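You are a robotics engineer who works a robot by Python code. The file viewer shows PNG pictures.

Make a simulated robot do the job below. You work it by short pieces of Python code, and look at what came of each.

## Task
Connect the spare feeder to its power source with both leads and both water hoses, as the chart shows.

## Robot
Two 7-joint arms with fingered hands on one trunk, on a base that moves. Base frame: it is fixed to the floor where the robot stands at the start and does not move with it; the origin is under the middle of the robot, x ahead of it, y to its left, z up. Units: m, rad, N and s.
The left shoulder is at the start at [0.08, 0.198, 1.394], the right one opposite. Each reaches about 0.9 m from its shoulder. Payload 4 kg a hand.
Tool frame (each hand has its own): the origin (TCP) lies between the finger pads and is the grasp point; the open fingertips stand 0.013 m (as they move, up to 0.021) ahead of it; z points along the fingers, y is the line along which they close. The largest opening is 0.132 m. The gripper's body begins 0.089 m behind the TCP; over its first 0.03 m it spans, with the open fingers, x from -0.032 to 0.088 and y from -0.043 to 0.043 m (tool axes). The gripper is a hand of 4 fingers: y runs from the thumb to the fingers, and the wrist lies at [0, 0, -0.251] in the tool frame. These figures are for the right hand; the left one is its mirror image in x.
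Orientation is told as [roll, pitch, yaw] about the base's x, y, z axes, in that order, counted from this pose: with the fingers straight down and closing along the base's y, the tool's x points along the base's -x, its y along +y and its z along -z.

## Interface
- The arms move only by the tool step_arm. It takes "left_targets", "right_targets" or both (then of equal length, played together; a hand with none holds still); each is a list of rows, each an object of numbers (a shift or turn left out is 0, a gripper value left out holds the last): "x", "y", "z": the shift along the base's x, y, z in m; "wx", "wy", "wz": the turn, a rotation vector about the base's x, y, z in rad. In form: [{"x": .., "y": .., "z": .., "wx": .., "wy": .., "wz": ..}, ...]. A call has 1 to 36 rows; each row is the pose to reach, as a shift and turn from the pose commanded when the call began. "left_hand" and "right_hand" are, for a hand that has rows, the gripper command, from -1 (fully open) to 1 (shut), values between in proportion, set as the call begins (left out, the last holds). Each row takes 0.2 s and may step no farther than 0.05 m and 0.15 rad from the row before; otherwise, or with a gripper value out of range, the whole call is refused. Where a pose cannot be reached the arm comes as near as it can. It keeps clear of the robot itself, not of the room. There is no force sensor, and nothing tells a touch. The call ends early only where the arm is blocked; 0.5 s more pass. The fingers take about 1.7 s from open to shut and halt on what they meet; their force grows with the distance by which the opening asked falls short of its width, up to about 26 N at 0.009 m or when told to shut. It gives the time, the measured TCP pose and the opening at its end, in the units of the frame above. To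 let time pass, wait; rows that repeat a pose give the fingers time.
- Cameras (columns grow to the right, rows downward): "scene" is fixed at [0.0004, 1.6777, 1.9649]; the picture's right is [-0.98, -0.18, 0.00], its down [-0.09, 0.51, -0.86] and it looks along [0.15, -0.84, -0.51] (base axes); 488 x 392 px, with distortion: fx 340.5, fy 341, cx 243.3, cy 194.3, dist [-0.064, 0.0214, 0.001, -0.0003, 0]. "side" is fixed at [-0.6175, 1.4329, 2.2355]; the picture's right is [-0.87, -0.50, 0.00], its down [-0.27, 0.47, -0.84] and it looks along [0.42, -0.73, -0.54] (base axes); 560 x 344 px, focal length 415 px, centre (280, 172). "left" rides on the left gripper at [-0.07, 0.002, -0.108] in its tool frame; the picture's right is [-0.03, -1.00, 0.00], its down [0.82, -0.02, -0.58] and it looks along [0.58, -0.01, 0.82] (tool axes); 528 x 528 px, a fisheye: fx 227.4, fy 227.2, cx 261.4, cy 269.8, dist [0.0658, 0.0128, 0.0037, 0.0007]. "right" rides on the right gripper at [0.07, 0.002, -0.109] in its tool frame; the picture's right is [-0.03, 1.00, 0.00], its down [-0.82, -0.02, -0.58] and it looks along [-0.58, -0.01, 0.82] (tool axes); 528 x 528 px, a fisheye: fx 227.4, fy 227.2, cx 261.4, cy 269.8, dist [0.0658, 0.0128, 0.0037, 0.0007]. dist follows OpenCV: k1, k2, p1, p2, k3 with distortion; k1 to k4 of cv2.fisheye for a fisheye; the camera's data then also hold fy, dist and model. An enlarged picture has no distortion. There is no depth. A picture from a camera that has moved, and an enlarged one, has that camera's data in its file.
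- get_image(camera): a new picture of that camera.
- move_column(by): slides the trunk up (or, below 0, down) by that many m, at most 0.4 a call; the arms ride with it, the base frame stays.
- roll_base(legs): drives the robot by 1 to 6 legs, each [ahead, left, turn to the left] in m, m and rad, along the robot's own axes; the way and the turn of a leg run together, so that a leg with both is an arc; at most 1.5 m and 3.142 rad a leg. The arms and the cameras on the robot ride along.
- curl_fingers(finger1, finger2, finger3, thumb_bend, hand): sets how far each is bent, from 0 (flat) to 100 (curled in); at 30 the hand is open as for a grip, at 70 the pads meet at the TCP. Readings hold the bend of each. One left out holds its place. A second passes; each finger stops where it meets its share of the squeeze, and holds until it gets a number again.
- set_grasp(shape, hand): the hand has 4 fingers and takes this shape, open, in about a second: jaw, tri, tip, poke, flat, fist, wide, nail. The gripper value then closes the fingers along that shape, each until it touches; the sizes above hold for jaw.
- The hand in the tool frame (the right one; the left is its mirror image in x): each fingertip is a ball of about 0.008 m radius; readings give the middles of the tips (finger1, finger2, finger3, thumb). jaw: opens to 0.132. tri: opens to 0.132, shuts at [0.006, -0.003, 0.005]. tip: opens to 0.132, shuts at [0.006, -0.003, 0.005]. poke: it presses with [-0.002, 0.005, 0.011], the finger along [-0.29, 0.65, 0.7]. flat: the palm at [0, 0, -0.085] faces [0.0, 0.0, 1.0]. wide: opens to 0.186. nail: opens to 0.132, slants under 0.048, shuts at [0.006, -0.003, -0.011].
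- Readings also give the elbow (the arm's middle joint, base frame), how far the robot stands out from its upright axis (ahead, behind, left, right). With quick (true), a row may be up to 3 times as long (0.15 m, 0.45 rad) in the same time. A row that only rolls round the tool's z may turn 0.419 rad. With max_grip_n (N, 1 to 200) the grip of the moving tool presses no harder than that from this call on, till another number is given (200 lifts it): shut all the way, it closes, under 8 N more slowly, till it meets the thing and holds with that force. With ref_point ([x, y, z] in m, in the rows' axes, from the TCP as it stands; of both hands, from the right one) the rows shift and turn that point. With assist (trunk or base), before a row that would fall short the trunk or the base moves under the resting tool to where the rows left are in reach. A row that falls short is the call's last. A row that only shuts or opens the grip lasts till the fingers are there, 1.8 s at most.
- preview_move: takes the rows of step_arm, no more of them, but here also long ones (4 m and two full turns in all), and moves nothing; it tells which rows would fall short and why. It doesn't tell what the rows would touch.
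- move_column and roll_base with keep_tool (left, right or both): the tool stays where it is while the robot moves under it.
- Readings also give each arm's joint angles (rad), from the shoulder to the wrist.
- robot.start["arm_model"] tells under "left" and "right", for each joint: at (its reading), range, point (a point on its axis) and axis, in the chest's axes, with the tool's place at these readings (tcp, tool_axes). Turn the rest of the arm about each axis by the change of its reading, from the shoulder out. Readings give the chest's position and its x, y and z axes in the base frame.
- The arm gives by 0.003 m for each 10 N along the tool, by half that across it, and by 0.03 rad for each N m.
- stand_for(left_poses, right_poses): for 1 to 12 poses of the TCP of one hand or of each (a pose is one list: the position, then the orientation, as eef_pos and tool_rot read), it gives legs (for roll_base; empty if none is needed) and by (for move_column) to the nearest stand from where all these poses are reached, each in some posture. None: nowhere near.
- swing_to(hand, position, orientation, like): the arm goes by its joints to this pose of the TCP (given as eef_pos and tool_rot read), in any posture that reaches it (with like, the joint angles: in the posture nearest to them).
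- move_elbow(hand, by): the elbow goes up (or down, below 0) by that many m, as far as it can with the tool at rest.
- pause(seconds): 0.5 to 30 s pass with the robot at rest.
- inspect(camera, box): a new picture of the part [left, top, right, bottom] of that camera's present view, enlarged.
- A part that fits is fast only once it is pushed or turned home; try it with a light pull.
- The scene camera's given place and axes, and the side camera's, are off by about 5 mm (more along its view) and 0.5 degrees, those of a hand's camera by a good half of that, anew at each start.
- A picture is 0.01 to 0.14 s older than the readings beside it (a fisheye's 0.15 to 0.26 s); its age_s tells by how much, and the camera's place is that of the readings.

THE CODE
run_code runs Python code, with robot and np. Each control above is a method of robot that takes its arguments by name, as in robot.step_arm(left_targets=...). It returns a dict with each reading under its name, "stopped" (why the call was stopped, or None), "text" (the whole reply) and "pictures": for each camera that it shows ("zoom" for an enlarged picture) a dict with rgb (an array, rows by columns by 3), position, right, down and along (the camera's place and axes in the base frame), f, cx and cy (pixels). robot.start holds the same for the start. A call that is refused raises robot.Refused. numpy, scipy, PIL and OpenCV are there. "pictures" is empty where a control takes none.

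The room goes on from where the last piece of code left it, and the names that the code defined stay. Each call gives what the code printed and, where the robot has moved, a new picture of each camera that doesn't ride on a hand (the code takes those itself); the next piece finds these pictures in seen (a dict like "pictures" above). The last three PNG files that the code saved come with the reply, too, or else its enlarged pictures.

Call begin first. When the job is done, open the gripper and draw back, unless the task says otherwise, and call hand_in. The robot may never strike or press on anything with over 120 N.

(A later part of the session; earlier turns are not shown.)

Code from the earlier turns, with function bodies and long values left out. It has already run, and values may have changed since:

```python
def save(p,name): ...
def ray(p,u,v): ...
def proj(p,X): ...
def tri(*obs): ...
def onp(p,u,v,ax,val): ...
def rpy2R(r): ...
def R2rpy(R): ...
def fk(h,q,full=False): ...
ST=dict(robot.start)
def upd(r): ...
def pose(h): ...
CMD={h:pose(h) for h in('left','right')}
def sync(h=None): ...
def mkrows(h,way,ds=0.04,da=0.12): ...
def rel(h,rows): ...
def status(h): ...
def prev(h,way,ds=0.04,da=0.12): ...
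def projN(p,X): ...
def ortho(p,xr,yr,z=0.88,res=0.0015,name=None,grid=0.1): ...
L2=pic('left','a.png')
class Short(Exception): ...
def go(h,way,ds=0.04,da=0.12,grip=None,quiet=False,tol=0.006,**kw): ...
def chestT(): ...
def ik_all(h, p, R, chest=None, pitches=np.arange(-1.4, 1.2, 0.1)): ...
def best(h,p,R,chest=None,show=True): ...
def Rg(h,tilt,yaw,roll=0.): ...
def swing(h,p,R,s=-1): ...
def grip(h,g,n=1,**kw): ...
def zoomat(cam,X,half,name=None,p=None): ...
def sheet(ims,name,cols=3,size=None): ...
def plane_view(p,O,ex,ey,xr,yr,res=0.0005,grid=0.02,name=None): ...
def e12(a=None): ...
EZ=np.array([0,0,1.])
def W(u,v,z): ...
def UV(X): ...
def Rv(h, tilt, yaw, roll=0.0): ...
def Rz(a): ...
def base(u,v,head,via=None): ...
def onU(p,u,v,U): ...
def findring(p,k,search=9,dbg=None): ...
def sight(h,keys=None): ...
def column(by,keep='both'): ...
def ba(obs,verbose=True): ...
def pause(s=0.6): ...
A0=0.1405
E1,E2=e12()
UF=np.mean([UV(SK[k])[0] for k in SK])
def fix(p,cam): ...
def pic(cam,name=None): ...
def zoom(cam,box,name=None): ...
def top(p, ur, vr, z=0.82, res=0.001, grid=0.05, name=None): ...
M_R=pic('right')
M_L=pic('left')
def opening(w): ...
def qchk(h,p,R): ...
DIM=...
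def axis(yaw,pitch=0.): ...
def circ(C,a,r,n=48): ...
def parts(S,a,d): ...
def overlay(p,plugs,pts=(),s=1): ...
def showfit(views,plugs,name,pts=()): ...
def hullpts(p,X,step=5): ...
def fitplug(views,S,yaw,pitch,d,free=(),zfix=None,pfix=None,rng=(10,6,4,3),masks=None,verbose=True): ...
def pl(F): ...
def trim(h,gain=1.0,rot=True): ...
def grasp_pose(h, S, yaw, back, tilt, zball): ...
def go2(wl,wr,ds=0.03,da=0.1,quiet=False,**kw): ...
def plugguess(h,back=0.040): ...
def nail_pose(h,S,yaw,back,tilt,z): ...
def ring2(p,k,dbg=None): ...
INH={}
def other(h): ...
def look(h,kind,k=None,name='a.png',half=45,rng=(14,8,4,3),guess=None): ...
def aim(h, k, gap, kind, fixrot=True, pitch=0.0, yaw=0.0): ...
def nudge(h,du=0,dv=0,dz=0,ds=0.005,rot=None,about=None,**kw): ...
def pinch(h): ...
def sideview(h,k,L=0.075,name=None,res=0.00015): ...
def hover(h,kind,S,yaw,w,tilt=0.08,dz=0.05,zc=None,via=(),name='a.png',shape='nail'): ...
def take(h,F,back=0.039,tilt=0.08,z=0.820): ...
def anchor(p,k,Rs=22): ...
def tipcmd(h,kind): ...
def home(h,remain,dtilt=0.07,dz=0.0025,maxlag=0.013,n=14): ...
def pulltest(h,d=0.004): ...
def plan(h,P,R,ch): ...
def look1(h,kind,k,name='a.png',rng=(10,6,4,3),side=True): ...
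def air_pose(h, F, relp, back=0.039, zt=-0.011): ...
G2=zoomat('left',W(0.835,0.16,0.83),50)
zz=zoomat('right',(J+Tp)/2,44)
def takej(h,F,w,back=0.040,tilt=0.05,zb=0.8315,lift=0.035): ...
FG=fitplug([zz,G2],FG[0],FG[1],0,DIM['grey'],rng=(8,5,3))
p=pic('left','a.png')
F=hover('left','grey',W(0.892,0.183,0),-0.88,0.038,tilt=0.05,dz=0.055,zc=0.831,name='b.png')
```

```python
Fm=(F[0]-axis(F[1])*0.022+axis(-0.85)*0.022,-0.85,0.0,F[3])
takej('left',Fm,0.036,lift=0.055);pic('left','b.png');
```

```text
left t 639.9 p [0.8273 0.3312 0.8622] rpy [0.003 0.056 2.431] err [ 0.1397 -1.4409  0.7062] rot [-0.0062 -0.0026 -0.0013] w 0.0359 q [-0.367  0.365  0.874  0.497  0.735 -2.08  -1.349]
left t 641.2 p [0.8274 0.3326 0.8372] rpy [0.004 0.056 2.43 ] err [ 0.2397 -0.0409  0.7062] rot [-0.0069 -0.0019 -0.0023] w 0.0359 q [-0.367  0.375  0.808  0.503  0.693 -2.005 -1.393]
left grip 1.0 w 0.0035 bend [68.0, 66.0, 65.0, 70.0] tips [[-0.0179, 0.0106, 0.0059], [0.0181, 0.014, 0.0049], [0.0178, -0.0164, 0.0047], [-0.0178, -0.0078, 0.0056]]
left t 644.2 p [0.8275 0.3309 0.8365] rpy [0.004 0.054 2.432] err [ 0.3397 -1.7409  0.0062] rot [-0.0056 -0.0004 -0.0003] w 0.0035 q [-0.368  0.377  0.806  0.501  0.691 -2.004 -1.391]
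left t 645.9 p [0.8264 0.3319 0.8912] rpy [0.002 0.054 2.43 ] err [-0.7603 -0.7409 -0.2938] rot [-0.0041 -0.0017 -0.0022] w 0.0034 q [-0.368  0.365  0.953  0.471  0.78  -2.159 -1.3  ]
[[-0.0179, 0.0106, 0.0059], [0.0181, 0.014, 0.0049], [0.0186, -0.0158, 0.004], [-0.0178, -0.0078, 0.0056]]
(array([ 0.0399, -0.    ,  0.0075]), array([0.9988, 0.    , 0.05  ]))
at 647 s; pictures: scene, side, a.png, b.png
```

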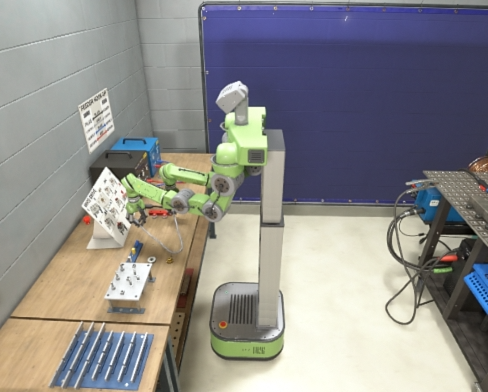

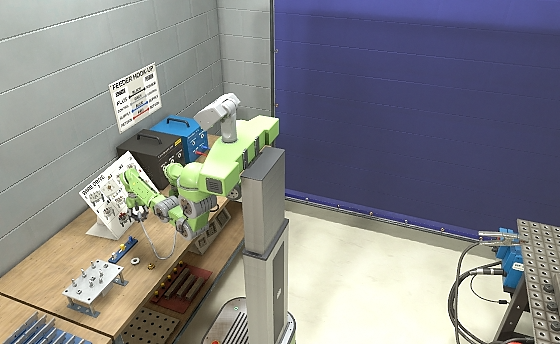

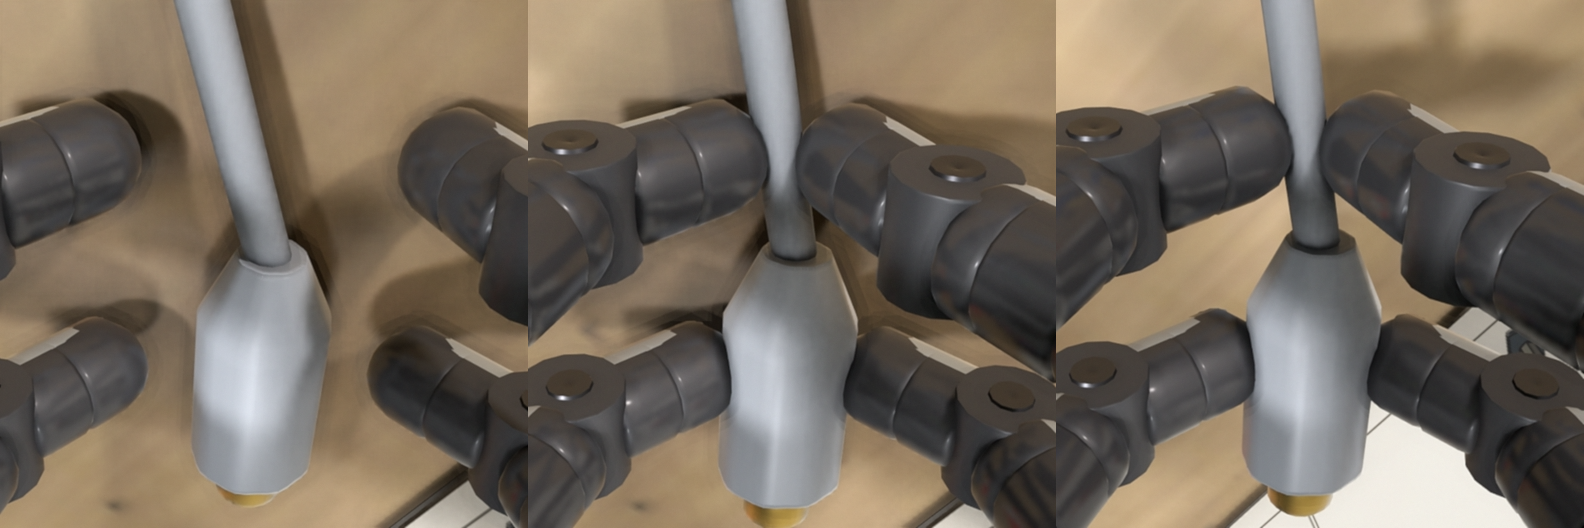

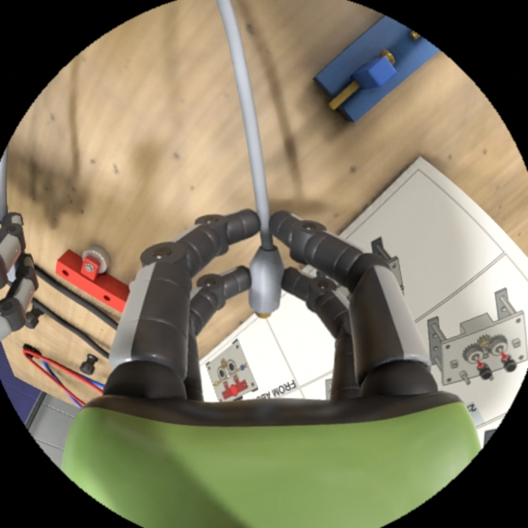

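```python
column(0.13,keep=None)
go2([(W(0.85,0.27,1.05),Rv('left',0.08,A0-0.3)),(W(0.84,0.305,1.06),Rv('left',0.08,A0+0.1))],[(W(0.79,0.10,1.05),Rv('right',0.08,A0-0.7)),(W(0.84,0.135,1.06),Rv('right',0.08,A0-0.1))],ds=0.015,da=0.06)
pause(1.0);zoom('scene',[100,130,240,290],'a.png');zoom('side',[110,120,270,290],'b.png');pic('left','c.png');
```

```text
None [0.2425, 0.254, 1.404]
left t 653.6 p [0.7888 0.4207 1.059 ] rpy [-0.001  0.082 -2.903] err [-0.2111  1.0733 -1.    ] rot [ 0.0014 -0.0017 -0.0018] w 0.0034 q [-0.239  0.028  1.436  0.428  0.801 -2.283 -0.412]
right t 653.6 p [0.8127 0.2524 1.0593] rpy [ 0.005 -0.08   0.039] err [-0.1176  1.0982 -0.7   ] rot [ 0.005   0.0002 -0.0011] w 0.004 q [-0.243  0.089  1.171  0.747  0.958 -2.498 -0.251]
at 655 s; pictures: scene, side, a.png, b.png, c.png
```

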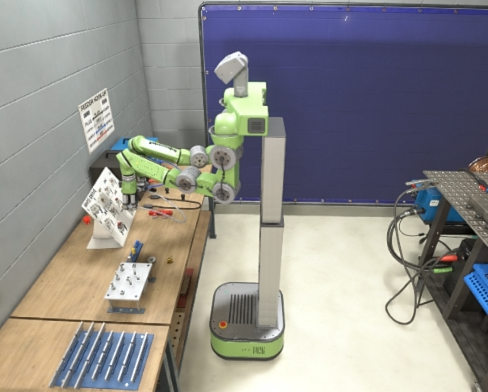

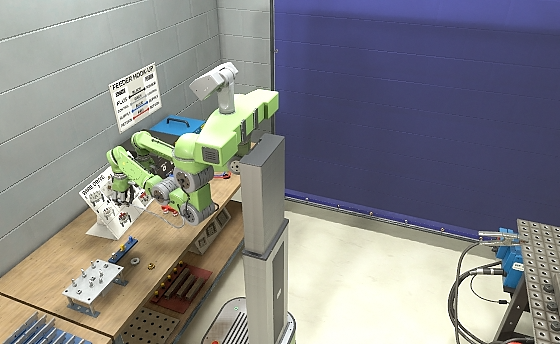

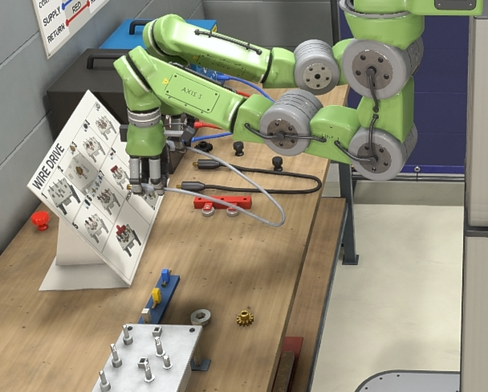

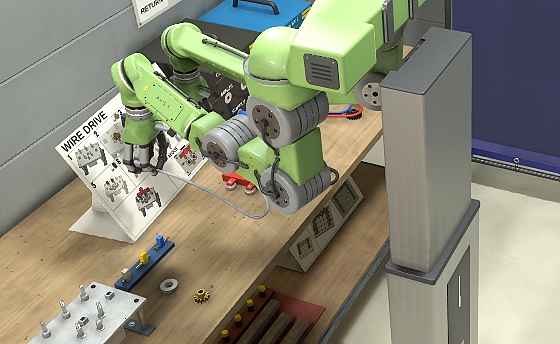

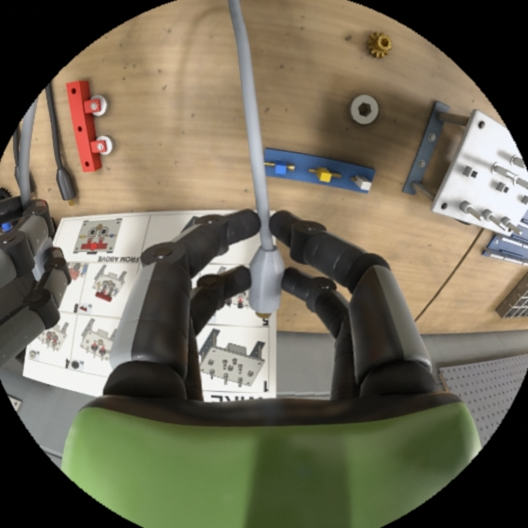

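```python
base(0.27,-0.40,A0)
go2((W(0.82,-0.30,1.05),Rv('left',0.15,A0+0.4)),(W(0.86,-0.47,1.06),Rv('right',0.05,A0+0.75)),ds=0.015,da=0.06);pause(1.0)
look('right','grey',rng=(16,10,5,3),half=44);pic('left','b.png');
```

```text
[[3.715968410303305e-05, -0.615924306607104, 0.0]]
 None [0.3272, -0.3614, 0.141] [ 0.2776 -0.4003  1.3989]
left t 662.6 p [ 0.8549 -0.1839  1.0511] rpy [-0.006  0.149 -2.601] err [ 0.9687 -1.6875  1.1   ] rot [0.0046 0.0039 0.001 ] w 0.0034 q [-0.26  -0.161  1.552  0.527  0.719 -2.262 -0.122]
right t 662.6 p [ 0.9141 -0.346   1.0601] rpy [ 0.004 -0.055  0.887] err [-3.2436 -1.0642  0.1   ] rot [ 0.0064 -0.0001 -0.0033] w 0.0041 q [-0.237  0.269  0.997  0.756  1.091 -2.595 -1.007]
S [ 0.8871 -0.443   1.0547] yaw 0.748 pitch 0.026 {} n 200 med 0.81
  in hand [-40.6024  -0.3057   7.6496] [-0.9996  0.0018  0.0286]
at 664 s; pictures: scene, side, a.png, b.png
```

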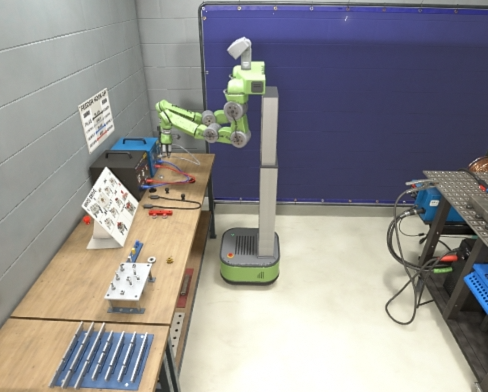

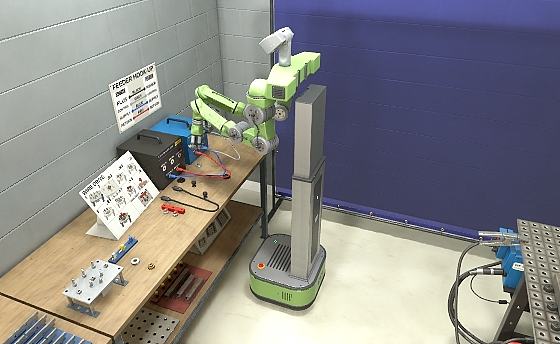

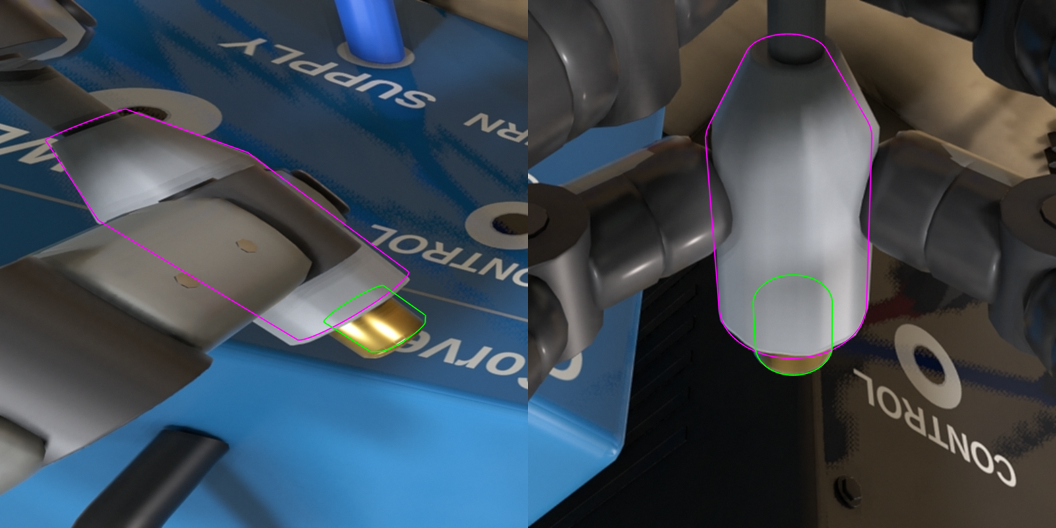

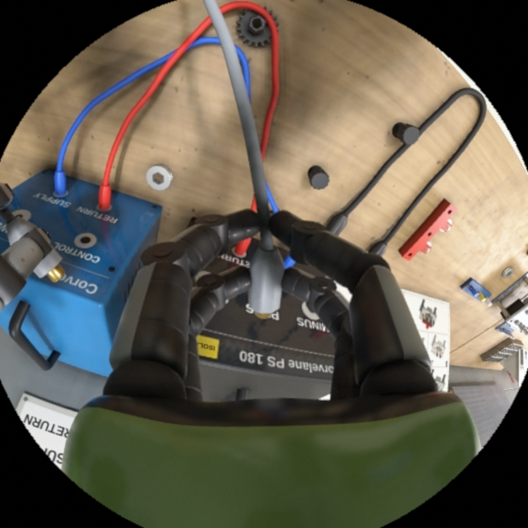

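```python
INH['right']=(np.array([-0.0403,-0.0002,0.0075]),np.array([-0.9992,0,0.04]))
go2((W(0.85,-0.31,1.05),Rv('left',0.08,A0+0.1)),(W(0.86,-0.484,1.05),Rv('right',0.05,A0)),ds=0.015,da=0.06)
column(-0.085,keep=None)
T=aim('right','fCTRL',0.012,'grey',pitch=0.0);print(UV(T[0]),R2rpy(T[1]))
go2((W(0.87,-0.31,0.965),Rv('left',0.08,A0+0.1)),T,ds=0.008,da=0.05);pause(0.8)
tp=look1('right','grey','fCTRL',rng=(14,8,4,3));zoom('scene',[130,130,220,210],'b.png');
```

```text
left t 666.7 p [ 0.8869 -0.1905  1.0505] rpy [-0.002  0.081 -2.898] err [ 1.864  -2.5872  0.5   ] rot [ 0.0022 -0.0005  0.0033] w 0.0034 q [-0.232  0.08   1.381  0.429  0.799 -2.281 -0.415]
right t 666.7 p [ 0.9191 -0.3595  1.0496] rpy [ 0.001 -0.048  0.143] err [-0.2041 -0.7021 -0.4   ] rot [0.0007 0.0021 0.0025] w 0.0041 q [-0.229  0.211  1.115  0.634  0.944 -2.461 -0.393]
 None [0.3319, -0.3597, 1.3086]
[ 0.901  -0.484   0.9559] [ 0.003  -0.04    0.1404]
left t 670.1 p [ 0.9057 -0.1853  0.9661] rpy [-0.001  0.078 -2.907] err [ 0.861  -0.1879  1.1   ] rot [ 0.0005  0.0022 -0.0058] w 0.0034 q [-0.216  0.194  1.253  0.44   0.796 -2.272 -0.443]
right t 670.1 p [ 0.9606 -0.3533  0.9543] rpy [ 0.001 -0.042  0.143] err [ 0.6685 -0.2267 -1.5852] rot [-0.0017 -0.0022  0.0025] w 0.0041 q [-0.209  0.447  0.85   0.595  0.862 -2.342 -0.496]
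  ring n 98 shift [ 0.1031 -0.0621  0.1268]
S [ 0.9388 -0.4849  0.9516] yaw -0.014 pitch 0.005 {} n 119 med 0.55
  tip free [-14.8456  -0.8009   1.6432] tip at known range [-11.5319  -0.7901  -1.3162]
at 671 s; pictures: scene, side, a.png, b.png
```

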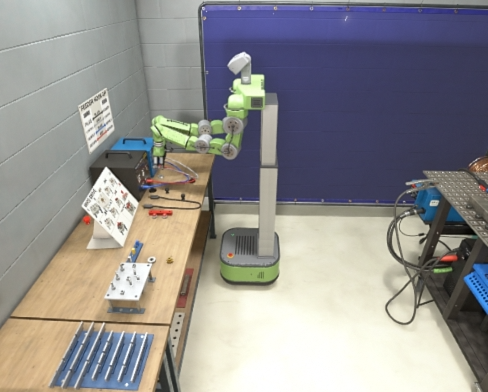

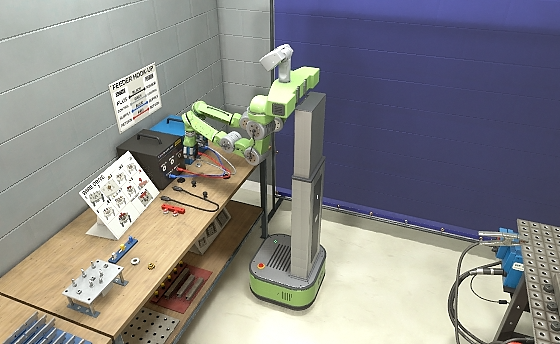

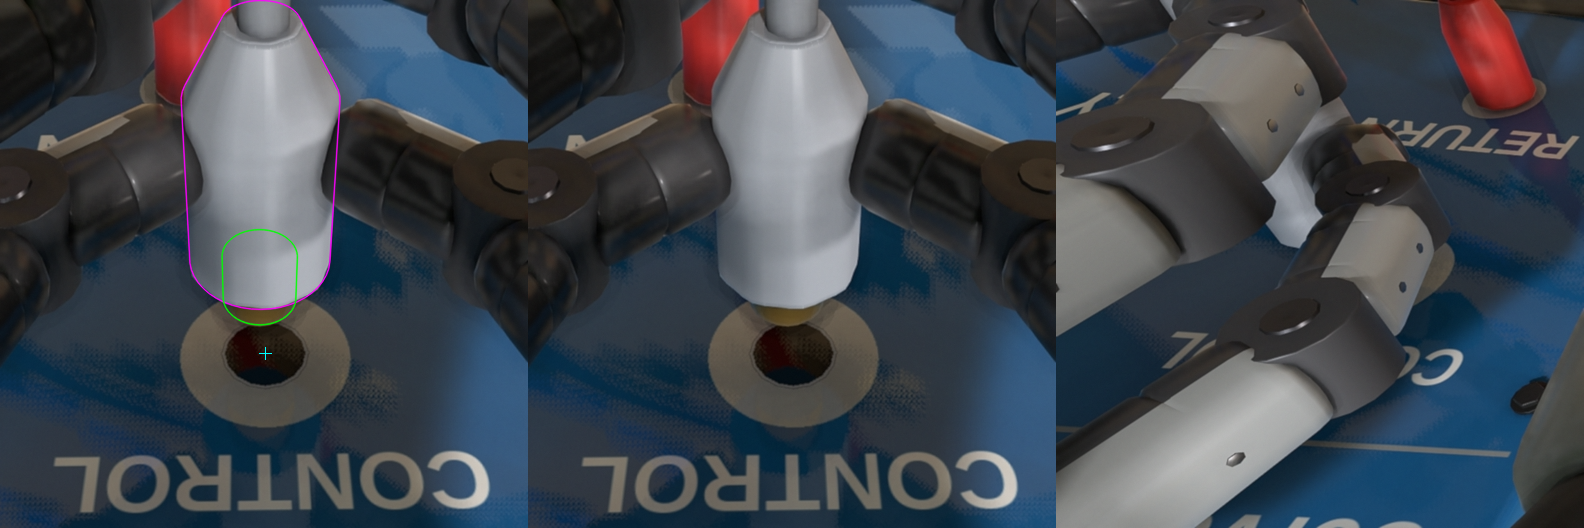

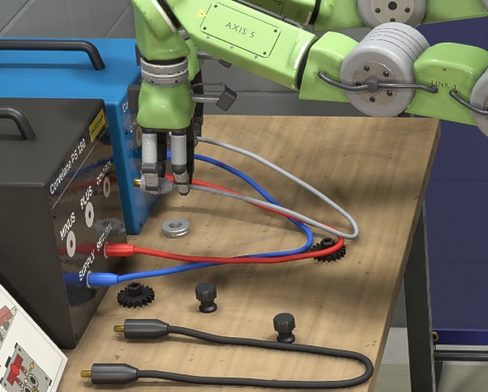

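```python
nudge('right',0.0095,0.0008,0.0013,ds=0.003);pause(0.8)
tp=look1('right','grey','fCTRL',rng=(14,8,4,3),side=False);
```

```text
right t 671.9 p [ 0.9696 -0.3518  0.955 ] rpy [ 0.003 -0.041  0.146] err [ 0.3742 -0.8492 -2.1852] rot [ 0.0002 -0.001   0.0056] w 0.0041 q [-0.209  0.503  0.803  0.572  0.843 -2.316 -0.517]
  ring n 67 shift [ 0.8103 -0.9643  0.9242]
S [ 0.9492 -0.4837  0.9524] yaw -0.013 pitch 0.005 {} n 122 med 0.56
  tip free [-4.4186  0.3598  2.4564] tip at known range [-1.7002  0.3693  0.0435]
at 673 s; pictures: scene, side, a.png
```

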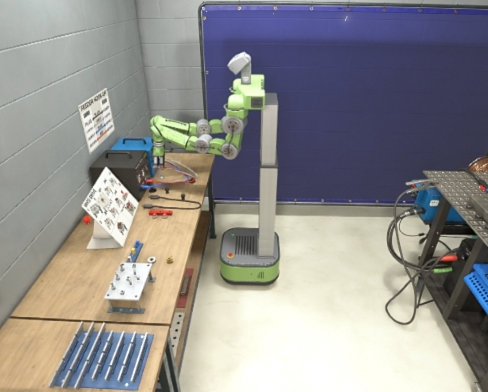

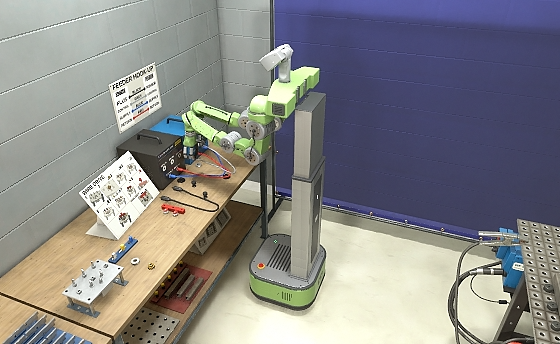

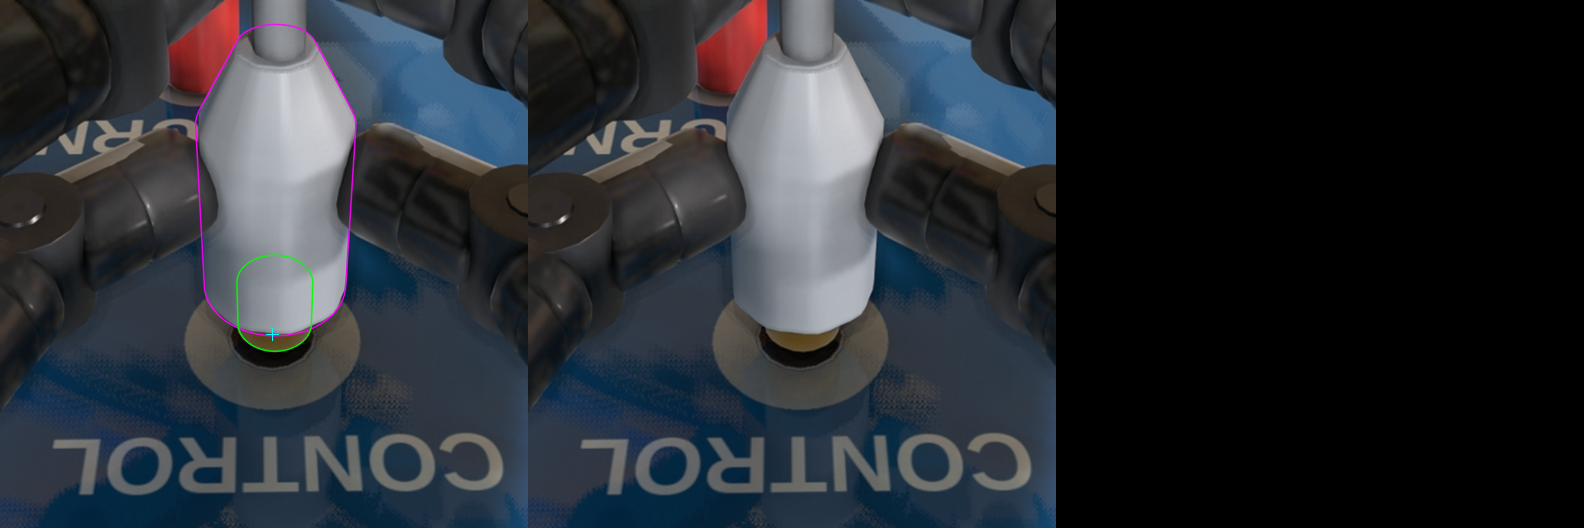

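```python
uA=UV(pose('right')[0])[0]
nudge('right',0.006,-0.0003,0.0,ds=0.002);pause(0.8);print('adv',(UV(pose('right')[0])[0]-uA)*1000)
tp=look1('right','grey','fCTRL',rng=(14,8,4,3),side=False);
```

```text
right t 673.8 p [ 0.9757 -0.3506  0.9561] rpy [ 0.002 -0.042  0.147] err [ 0.4913 -0.1924 -1.0852] rot [-0.0007 -0.0021  0.0066] w 0.0041 q [-0.206  0.539  0.768  0.557  0.833 -2.299 -0.534]
adv 6.504980891854362
  ring n 77 shift [-0.2191 -0.098  -0.2399]
S [ 0.9542 -0.4839  0.9513] yaw -0.006 pitch 0.000 {} n 114 med 0.54
  tip free [0.6383 0.2254 1.2862] tip at known range [ 3.0677  0.2402 -0.9004]
at 675 s; pictures: scene, side, a.png
```

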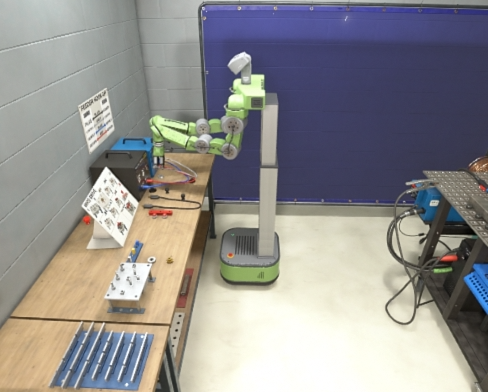

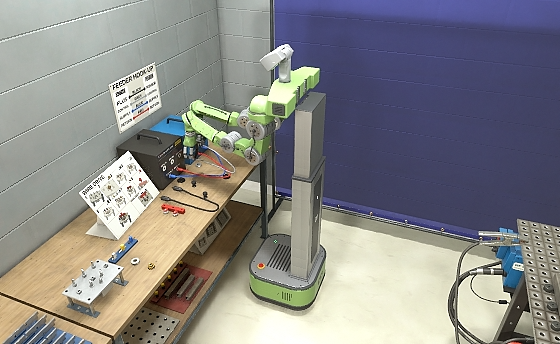

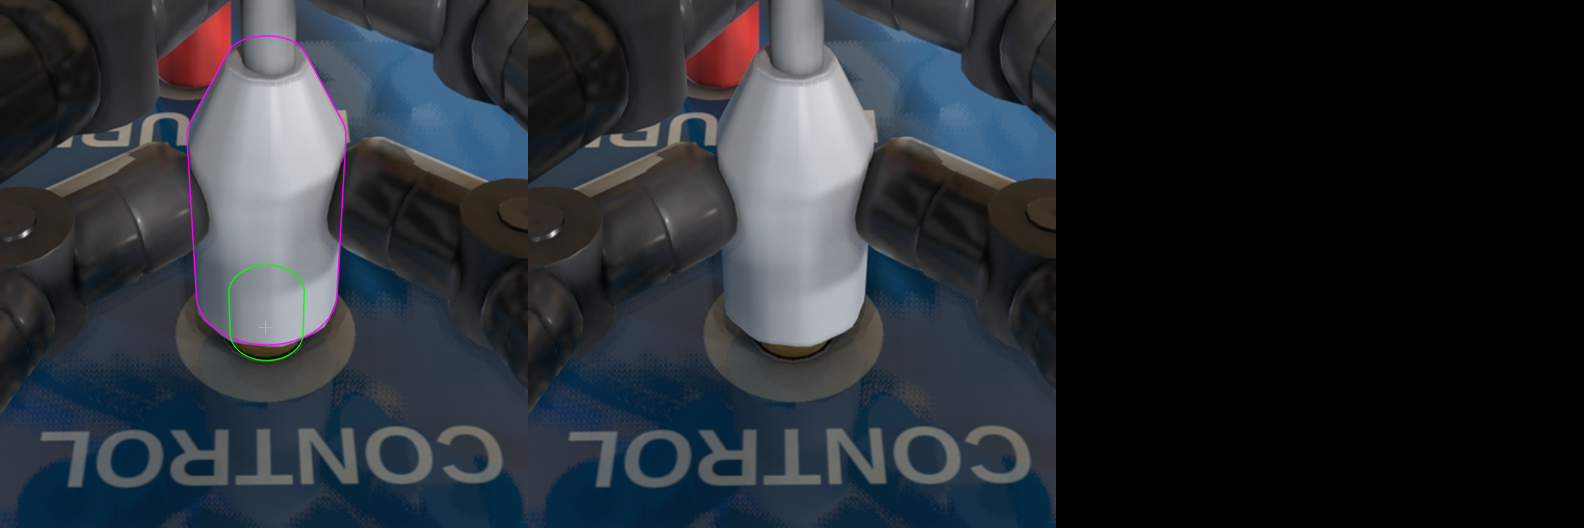

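```python
def home(h,remain,dtilt=0.0,dz=0.0005,maxlag=0.013,n=16):
    u0=UV(pose(h)[0])[0];lag0=UV(CMD[h][0])[0]-u0
    for i in range(n):
        f=1/5 if i<5 else 0
        nudge(h,0.002,0,dz*f,ds=0.002,tol=0.03,rot=-E2*dtilt*f,about=pinch(h),quiet=True)
        u=UV(pose(h)[0]);c=UV(CMD[h][0]);print('   adv %.1f lag %.1f'%((u[0]-u0)*1000,(c[0]-u[0])*1000),(u-c)[1:]*1000,ST[h+'_gripper_width'])
        if u[0]-u0>remain-0.0005 and c[0]-u[0]>0.0055: print('home');break
        if c[0]-u[0]>maxlag: print('lag limit');break
home('right',0.007);pause();look1('right','grey','fCTRL',rng=(14,8,4,3));
```

```text
adv -0.7 lag 2.1 [-0.0762 -1.5852] 0.0041
   adv 1.7 lag 1.7 [-0.1153 -1.9852] 0.0041
   adv 2.0 lag 3.4 [-0.2563 -2.1852] 0.0041
   adv 3.5 lag 4.0 [-0.0563 -2.1852] 0.0041
   adv 6.8 lag 2.7 [ 0.3867 -0.0852] 0.0041
   adv 6.9 lag 4.5 [ 0.2597 -0.0852] 0.0041
   adv 6.8 lag 6.7 [-0.8295 -0.9852] 0.0041
home
  ring n 71 shift [0.4003 0.2598 0.4025]
S [ 0.9626 -0.4836  0.951 ] yaw -0.003 pitch -0.005 {} n 112 med 0.54
  tip free [9.0451 0.5768 0.9564] tip at known range [10.2171  0.585  -0.1151]
at 680 s; pictures: scene, side, a.png
```

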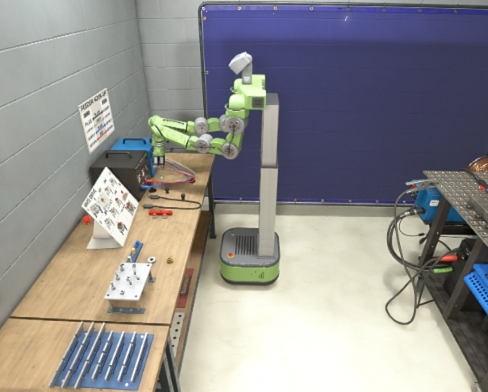

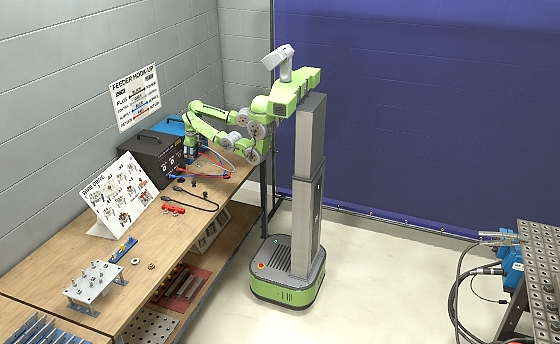

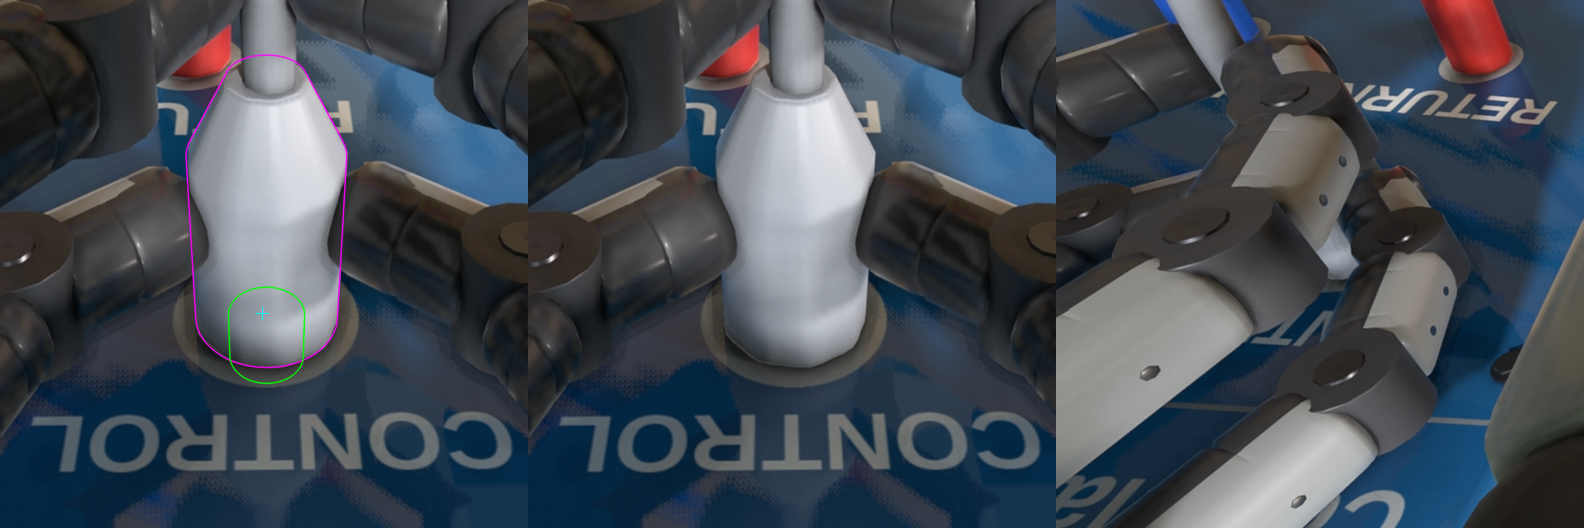

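```python
pulltest('right',0.003)
grip('right',opening(0.04),n=2)
nudge('right',-0.012,0,0.05,ds=0.012)
go('right',[(W(0.87,-0.52,1.02),Rv('right',0.3,A0+0.8)),(W(0.885,-0.475,1.0),Rv('right',0.7,A0+1.52))],ds=0.02,grip=opening(0.09))
T=aim('left','sCTRL',0.012,'grey',pitch=0.0);print(UV(T[0]),R2rpy(T[1]))
go('left',T,ds=0.008,da=0.05);pause(0.8)
look('left','grey','sCTRL',rng=(16,10,5,3));pic('right','b.png');
```

```text
pull: hand moved 0.5 of 3.0
right grip 0.3939393939393939 w 0.0425 bend [58.0, 57.0, 58.0, 57.0] tips [[0.0181, 0.0283, 0.0051], [-0.018, 0.029, 0.0058], [-0.0178, -0.0282, 0.0055], [0.0186, -0.0295, 0.0053]]
right t 684.7 p [ 0.9717 -0.3514  1.0053] rpy [ 0.002 -0.043  0.145] err [ 0.8818  0.3805 -1.5   ] rot [-0.0005 -0.0031  0.0046] w 0.0426 q [-0.206  0.548  0.916  0.476  0.923 -2.429 -0.44 ]
right t 687.8 p [ 0.9441 -0.3478  0.999 ] rpy [ 0.002 -0.702  1.663] err [ 1.3026 -1.4144 -1.    ] rot [0.0019 0.0017 0.0038] w 0.0848 q [ 0.075  0.356  0.796  0.815  1.667 -2.414 -1.979]
[ 0.9013 -0.3194  0.9555] [-0.0015  0.05   -3.0012]
left t 689.4 p [ 0.9371 -0.191   0.956 ] rpy [ 0.     0.047 -3.009] err [-0.0235 -0.9895  0.5479] rot [-0.0019  0.0028 -0.0079] w 0.0034 q [-0.213  0.422  1.044  0.361  0.78  -2.224 -0.578]
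  ring n 120 shift [ 1.7449 -0.5082  0.0544]
  ring n 62 shift [0.5349 0.6771 0.6753]
S [ 0.9423 -0.3203  0.9494] yaw -0.051 pitch 0.030 {} n 170 med 0.61
  in hand [40.6724 -0.4037  8.6254] [0.9989 0.043  0.0189]
  tip-socket mm [-11.2822  -1.4282  -0.3252] shoulder [-21.2648  -0.9194  -0.6255]
at 690 s; pictures: scene, side, a.png, b.png
```

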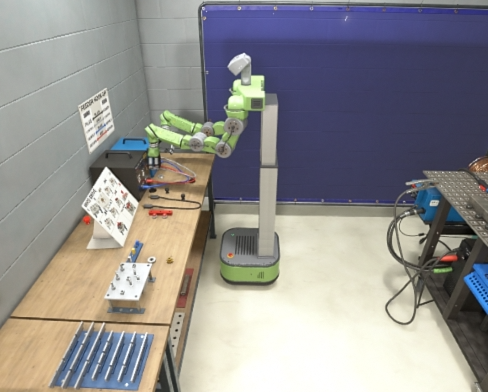

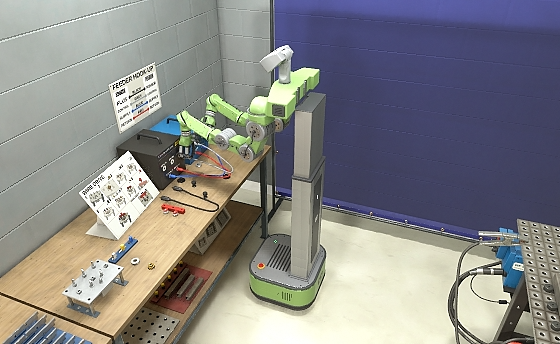

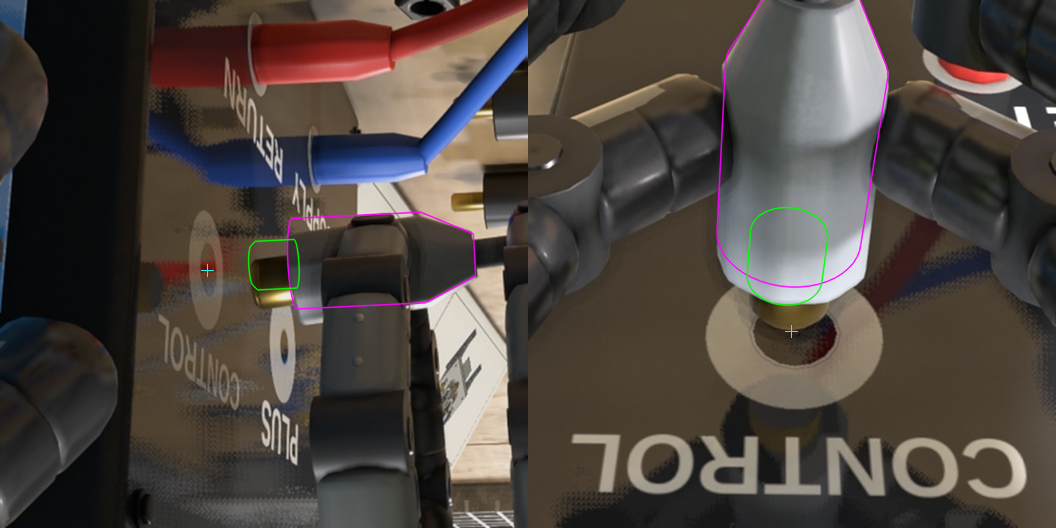

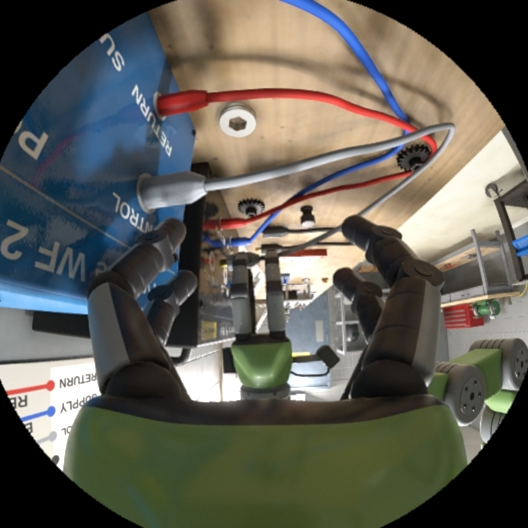

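```python
S,a,tip,_=look('left','grey','sCTRL',guess=(W(0.9415,-0.3195,0.953),axis(-0.02,0.13)),rng=(10,6,4,3));
```

```text
ring n 120 shift [ 1.7469 -0.4948  0.0996]
  ring n 65 shift [0.5556 0.6457 0.699 ]
S [ 0.9419 -0.3196  0.9529] yaw -0.028 pitch 0.125 {} n 208 med 0.44
  in hand [40.4995 -1.0428  5.1   ] [ 0.9969  0.0201 -0.0764]
  tip-socket mm [-11.6876  -0.5572   4.1383] shoulder [-21.6051  -0.2776   2.8872]
at 690 s; pictures: a.png
```

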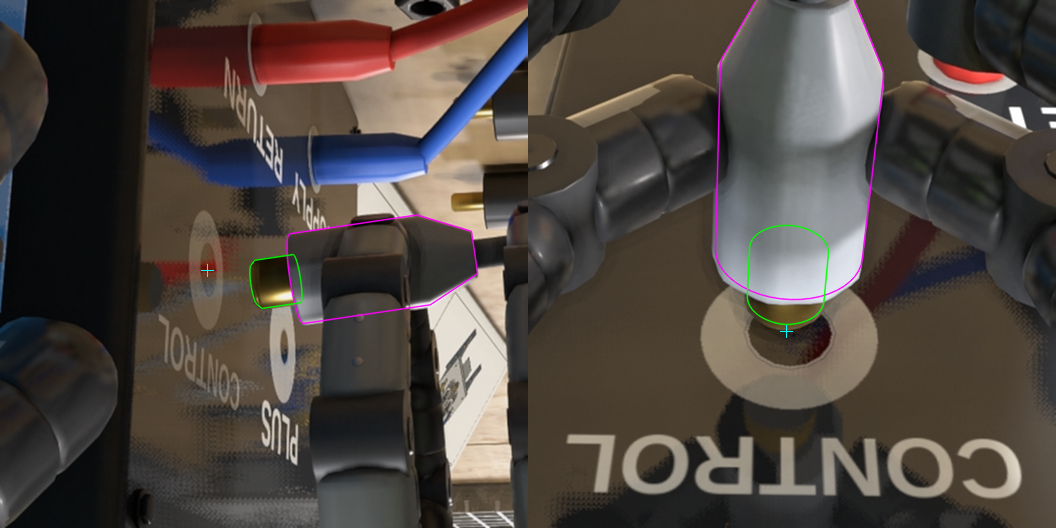

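```python
plane_view(M_L,W(UF,0,0),-E2,-EZ,(0.08,0.40),(-1.09,-0.98),res=0.0004,grid=0.01,name='a.png')
plane_view(M_R,W(UF,0,0),-E2,-EZ,(0.40,0.68),(-1.09,-0.98),res=0.0004,grid=0.01,name='b.png')
plane_view(fix(L2,'left'),W(UF,0,0),-E2,-EZ,(0.08,0.68),(-1.09,-0.98),res=0.0006,grid=0.01,name='c.png');
```

```text
at 690 s; pictures: a.png, b.png, c.png
```

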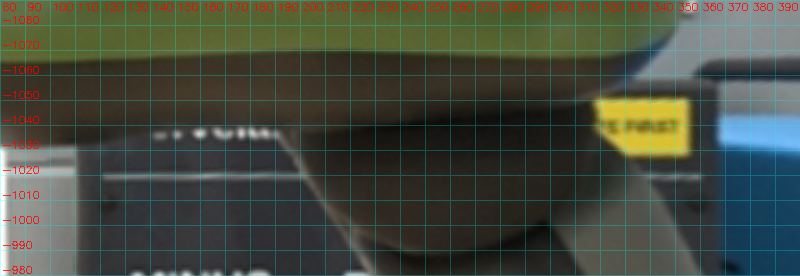

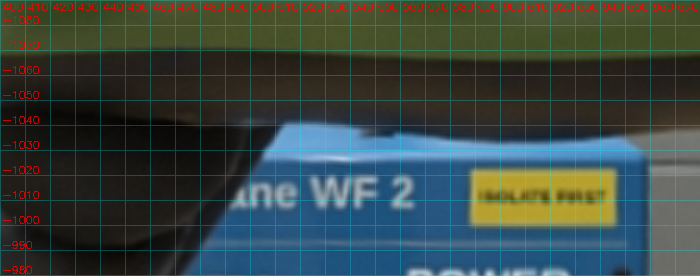

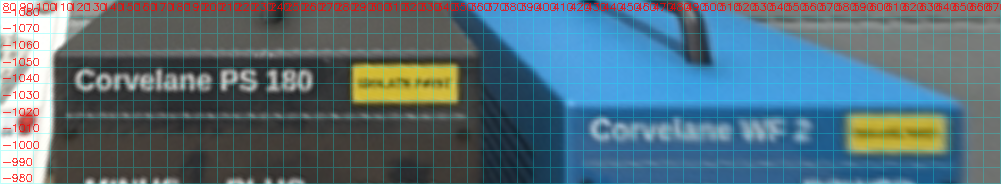

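```python
nudge('left',0.0095,0.0006,-0.0041,ds=0.003,rot=E2*0.058+EZ*0.025,about=tipcmd('left','grey'));pause(0.8)
S,a,tip,_=look('left','grey','sCTRL',rng=(10,6,4,3));
```

```text
left t 692.0 p [ 0.9466 -0.1889  0.954 ] rpy [-0.001 -0.003 -2.977] err [-0.2473  0.405  -0.2826] rot [-0.0004 -0.0051 -0.0008] w 0.0034 q [-0.204  0.562  0.932  0.279  0.785 -2.215 -0.557]
  ring n 107 shift [ 1.6154 -0.4429  0.14  ]
  ring n 67 shift [-0.2597  0.0861 -0.2684]
S [ 0.9517 -0.3183  0.9503] yaw -0.009 pitch 0.093 {} n 265 med 0.84
  in hand [40.8824 -0.3238  3.6558] [ 0.9948  0.033  -0.0963]
  tip-socket mm [-1.9038  0.9856  1.2525] shoulder [-11.8598   1.0763   0.3193]
at 693 s; pictures: scene, side, a.png
```

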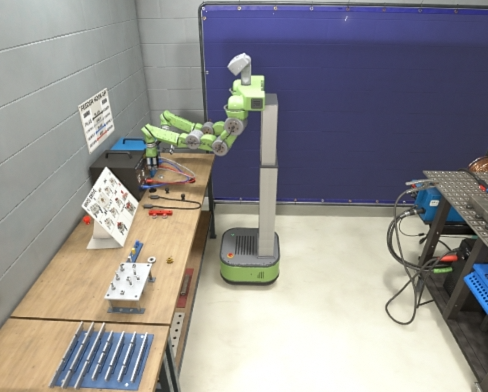

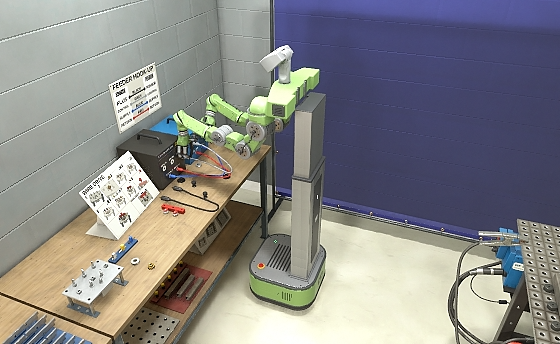

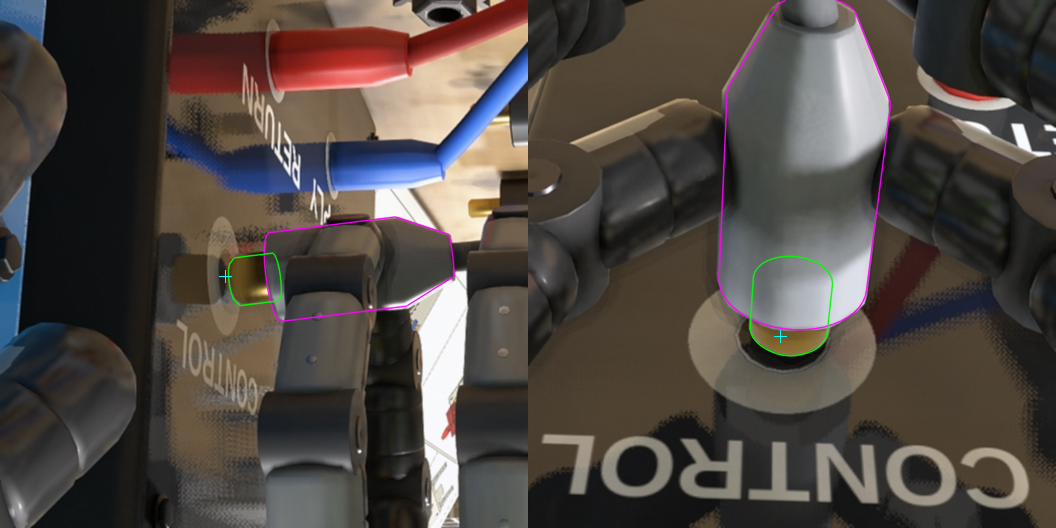

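```python
import inspect as _i
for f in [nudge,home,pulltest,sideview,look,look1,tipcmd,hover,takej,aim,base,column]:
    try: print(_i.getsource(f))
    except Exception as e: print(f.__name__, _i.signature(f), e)
status()
sideview('left','sCTRL',name='sv.png')
```

```text
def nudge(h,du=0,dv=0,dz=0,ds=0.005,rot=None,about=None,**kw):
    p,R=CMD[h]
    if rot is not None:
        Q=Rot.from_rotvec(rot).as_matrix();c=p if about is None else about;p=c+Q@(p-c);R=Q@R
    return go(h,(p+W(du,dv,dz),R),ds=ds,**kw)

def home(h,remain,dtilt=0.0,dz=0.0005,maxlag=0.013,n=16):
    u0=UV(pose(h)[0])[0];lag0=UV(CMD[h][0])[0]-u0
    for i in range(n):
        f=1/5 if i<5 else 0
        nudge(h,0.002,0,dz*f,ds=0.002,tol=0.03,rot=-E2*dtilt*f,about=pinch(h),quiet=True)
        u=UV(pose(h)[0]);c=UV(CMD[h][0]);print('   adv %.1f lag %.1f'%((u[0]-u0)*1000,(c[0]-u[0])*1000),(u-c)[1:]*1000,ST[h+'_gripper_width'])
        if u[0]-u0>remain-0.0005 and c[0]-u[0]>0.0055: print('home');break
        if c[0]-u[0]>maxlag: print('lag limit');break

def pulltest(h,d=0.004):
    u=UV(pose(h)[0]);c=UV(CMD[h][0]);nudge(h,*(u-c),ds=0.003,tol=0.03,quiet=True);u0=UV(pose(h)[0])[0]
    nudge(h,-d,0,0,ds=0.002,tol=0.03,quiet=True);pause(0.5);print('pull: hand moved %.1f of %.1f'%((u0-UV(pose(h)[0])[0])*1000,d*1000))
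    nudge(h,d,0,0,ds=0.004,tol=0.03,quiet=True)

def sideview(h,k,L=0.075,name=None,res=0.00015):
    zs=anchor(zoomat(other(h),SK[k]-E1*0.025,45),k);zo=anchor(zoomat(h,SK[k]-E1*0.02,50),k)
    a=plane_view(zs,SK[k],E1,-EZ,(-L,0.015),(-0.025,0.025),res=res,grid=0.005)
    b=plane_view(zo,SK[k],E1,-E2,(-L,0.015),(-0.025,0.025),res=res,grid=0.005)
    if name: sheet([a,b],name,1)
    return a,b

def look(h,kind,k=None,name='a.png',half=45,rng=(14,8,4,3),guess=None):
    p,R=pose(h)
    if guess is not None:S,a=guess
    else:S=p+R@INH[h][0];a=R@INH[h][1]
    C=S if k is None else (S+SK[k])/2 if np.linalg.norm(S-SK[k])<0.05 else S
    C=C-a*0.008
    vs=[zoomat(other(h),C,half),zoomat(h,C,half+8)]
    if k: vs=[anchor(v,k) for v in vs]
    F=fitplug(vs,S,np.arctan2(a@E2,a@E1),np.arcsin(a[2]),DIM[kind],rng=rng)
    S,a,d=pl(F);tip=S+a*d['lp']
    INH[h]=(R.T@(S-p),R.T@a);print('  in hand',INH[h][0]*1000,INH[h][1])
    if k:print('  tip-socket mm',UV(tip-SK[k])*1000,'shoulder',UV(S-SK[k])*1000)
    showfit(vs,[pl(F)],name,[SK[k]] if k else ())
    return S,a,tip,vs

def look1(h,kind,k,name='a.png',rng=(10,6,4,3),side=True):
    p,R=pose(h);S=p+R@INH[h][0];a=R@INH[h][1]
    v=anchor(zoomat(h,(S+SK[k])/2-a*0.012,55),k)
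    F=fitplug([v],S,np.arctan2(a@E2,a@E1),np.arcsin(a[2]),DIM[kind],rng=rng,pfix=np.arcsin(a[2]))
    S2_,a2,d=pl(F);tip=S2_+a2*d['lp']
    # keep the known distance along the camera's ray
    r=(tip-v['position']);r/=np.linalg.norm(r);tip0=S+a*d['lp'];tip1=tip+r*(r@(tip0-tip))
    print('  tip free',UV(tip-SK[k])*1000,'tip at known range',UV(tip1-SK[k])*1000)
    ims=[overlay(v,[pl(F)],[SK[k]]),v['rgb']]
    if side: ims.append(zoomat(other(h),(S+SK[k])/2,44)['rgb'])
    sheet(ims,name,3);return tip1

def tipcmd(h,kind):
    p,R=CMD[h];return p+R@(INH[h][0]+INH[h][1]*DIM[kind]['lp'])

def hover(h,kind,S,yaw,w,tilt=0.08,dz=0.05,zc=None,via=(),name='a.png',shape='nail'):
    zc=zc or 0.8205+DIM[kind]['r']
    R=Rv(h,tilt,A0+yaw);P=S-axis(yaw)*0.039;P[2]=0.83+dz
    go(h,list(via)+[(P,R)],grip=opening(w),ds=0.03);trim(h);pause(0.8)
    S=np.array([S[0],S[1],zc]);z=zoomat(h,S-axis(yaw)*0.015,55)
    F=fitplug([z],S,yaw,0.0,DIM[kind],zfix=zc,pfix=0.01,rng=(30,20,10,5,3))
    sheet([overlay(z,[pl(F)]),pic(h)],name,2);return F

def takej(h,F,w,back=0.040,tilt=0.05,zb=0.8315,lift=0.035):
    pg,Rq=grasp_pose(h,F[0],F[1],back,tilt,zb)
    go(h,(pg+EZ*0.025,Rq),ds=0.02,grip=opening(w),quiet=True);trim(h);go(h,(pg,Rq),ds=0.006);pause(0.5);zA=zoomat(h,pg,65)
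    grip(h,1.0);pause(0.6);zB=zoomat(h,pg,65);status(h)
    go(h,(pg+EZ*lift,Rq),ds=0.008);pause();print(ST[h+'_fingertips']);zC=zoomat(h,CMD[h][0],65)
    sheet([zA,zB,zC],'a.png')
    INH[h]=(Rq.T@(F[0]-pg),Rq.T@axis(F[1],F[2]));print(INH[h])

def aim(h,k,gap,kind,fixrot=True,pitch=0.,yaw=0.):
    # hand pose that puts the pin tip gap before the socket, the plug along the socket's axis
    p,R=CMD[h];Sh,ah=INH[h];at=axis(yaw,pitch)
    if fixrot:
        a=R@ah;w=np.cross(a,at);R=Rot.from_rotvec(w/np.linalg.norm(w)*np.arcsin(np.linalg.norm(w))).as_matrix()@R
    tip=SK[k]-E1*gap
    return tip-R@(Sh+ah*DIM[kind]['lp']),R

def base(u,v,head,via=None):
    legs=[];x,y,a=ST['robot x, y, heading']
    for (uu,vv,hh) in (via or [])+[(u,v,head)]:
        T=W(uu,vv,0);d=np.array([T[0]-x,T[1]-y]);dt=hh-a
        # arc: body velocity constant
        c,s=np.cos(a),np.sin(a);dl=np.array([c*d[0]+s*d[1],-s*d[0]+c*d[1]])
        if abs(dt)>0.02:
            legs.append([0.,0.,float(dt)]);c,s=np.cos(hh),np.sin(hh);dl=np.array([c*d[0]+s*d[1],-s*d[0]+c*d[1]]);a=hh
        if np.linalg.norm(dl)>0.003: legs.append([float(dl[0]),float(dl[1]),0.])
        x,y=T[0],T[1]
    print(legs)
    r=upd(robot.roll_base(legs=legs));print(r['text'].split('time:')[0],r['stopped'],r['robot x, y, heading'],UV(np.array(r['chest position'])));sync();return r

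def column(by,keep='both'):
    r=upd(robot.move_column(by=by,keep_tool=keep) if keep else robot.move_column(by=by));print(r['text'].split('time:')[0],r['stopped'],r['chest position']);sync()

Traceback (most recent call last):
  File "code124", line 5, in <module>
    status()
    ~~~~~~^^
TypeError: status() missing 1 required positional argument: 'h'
at 693 s; pictures: none, as the robot has not moved
```

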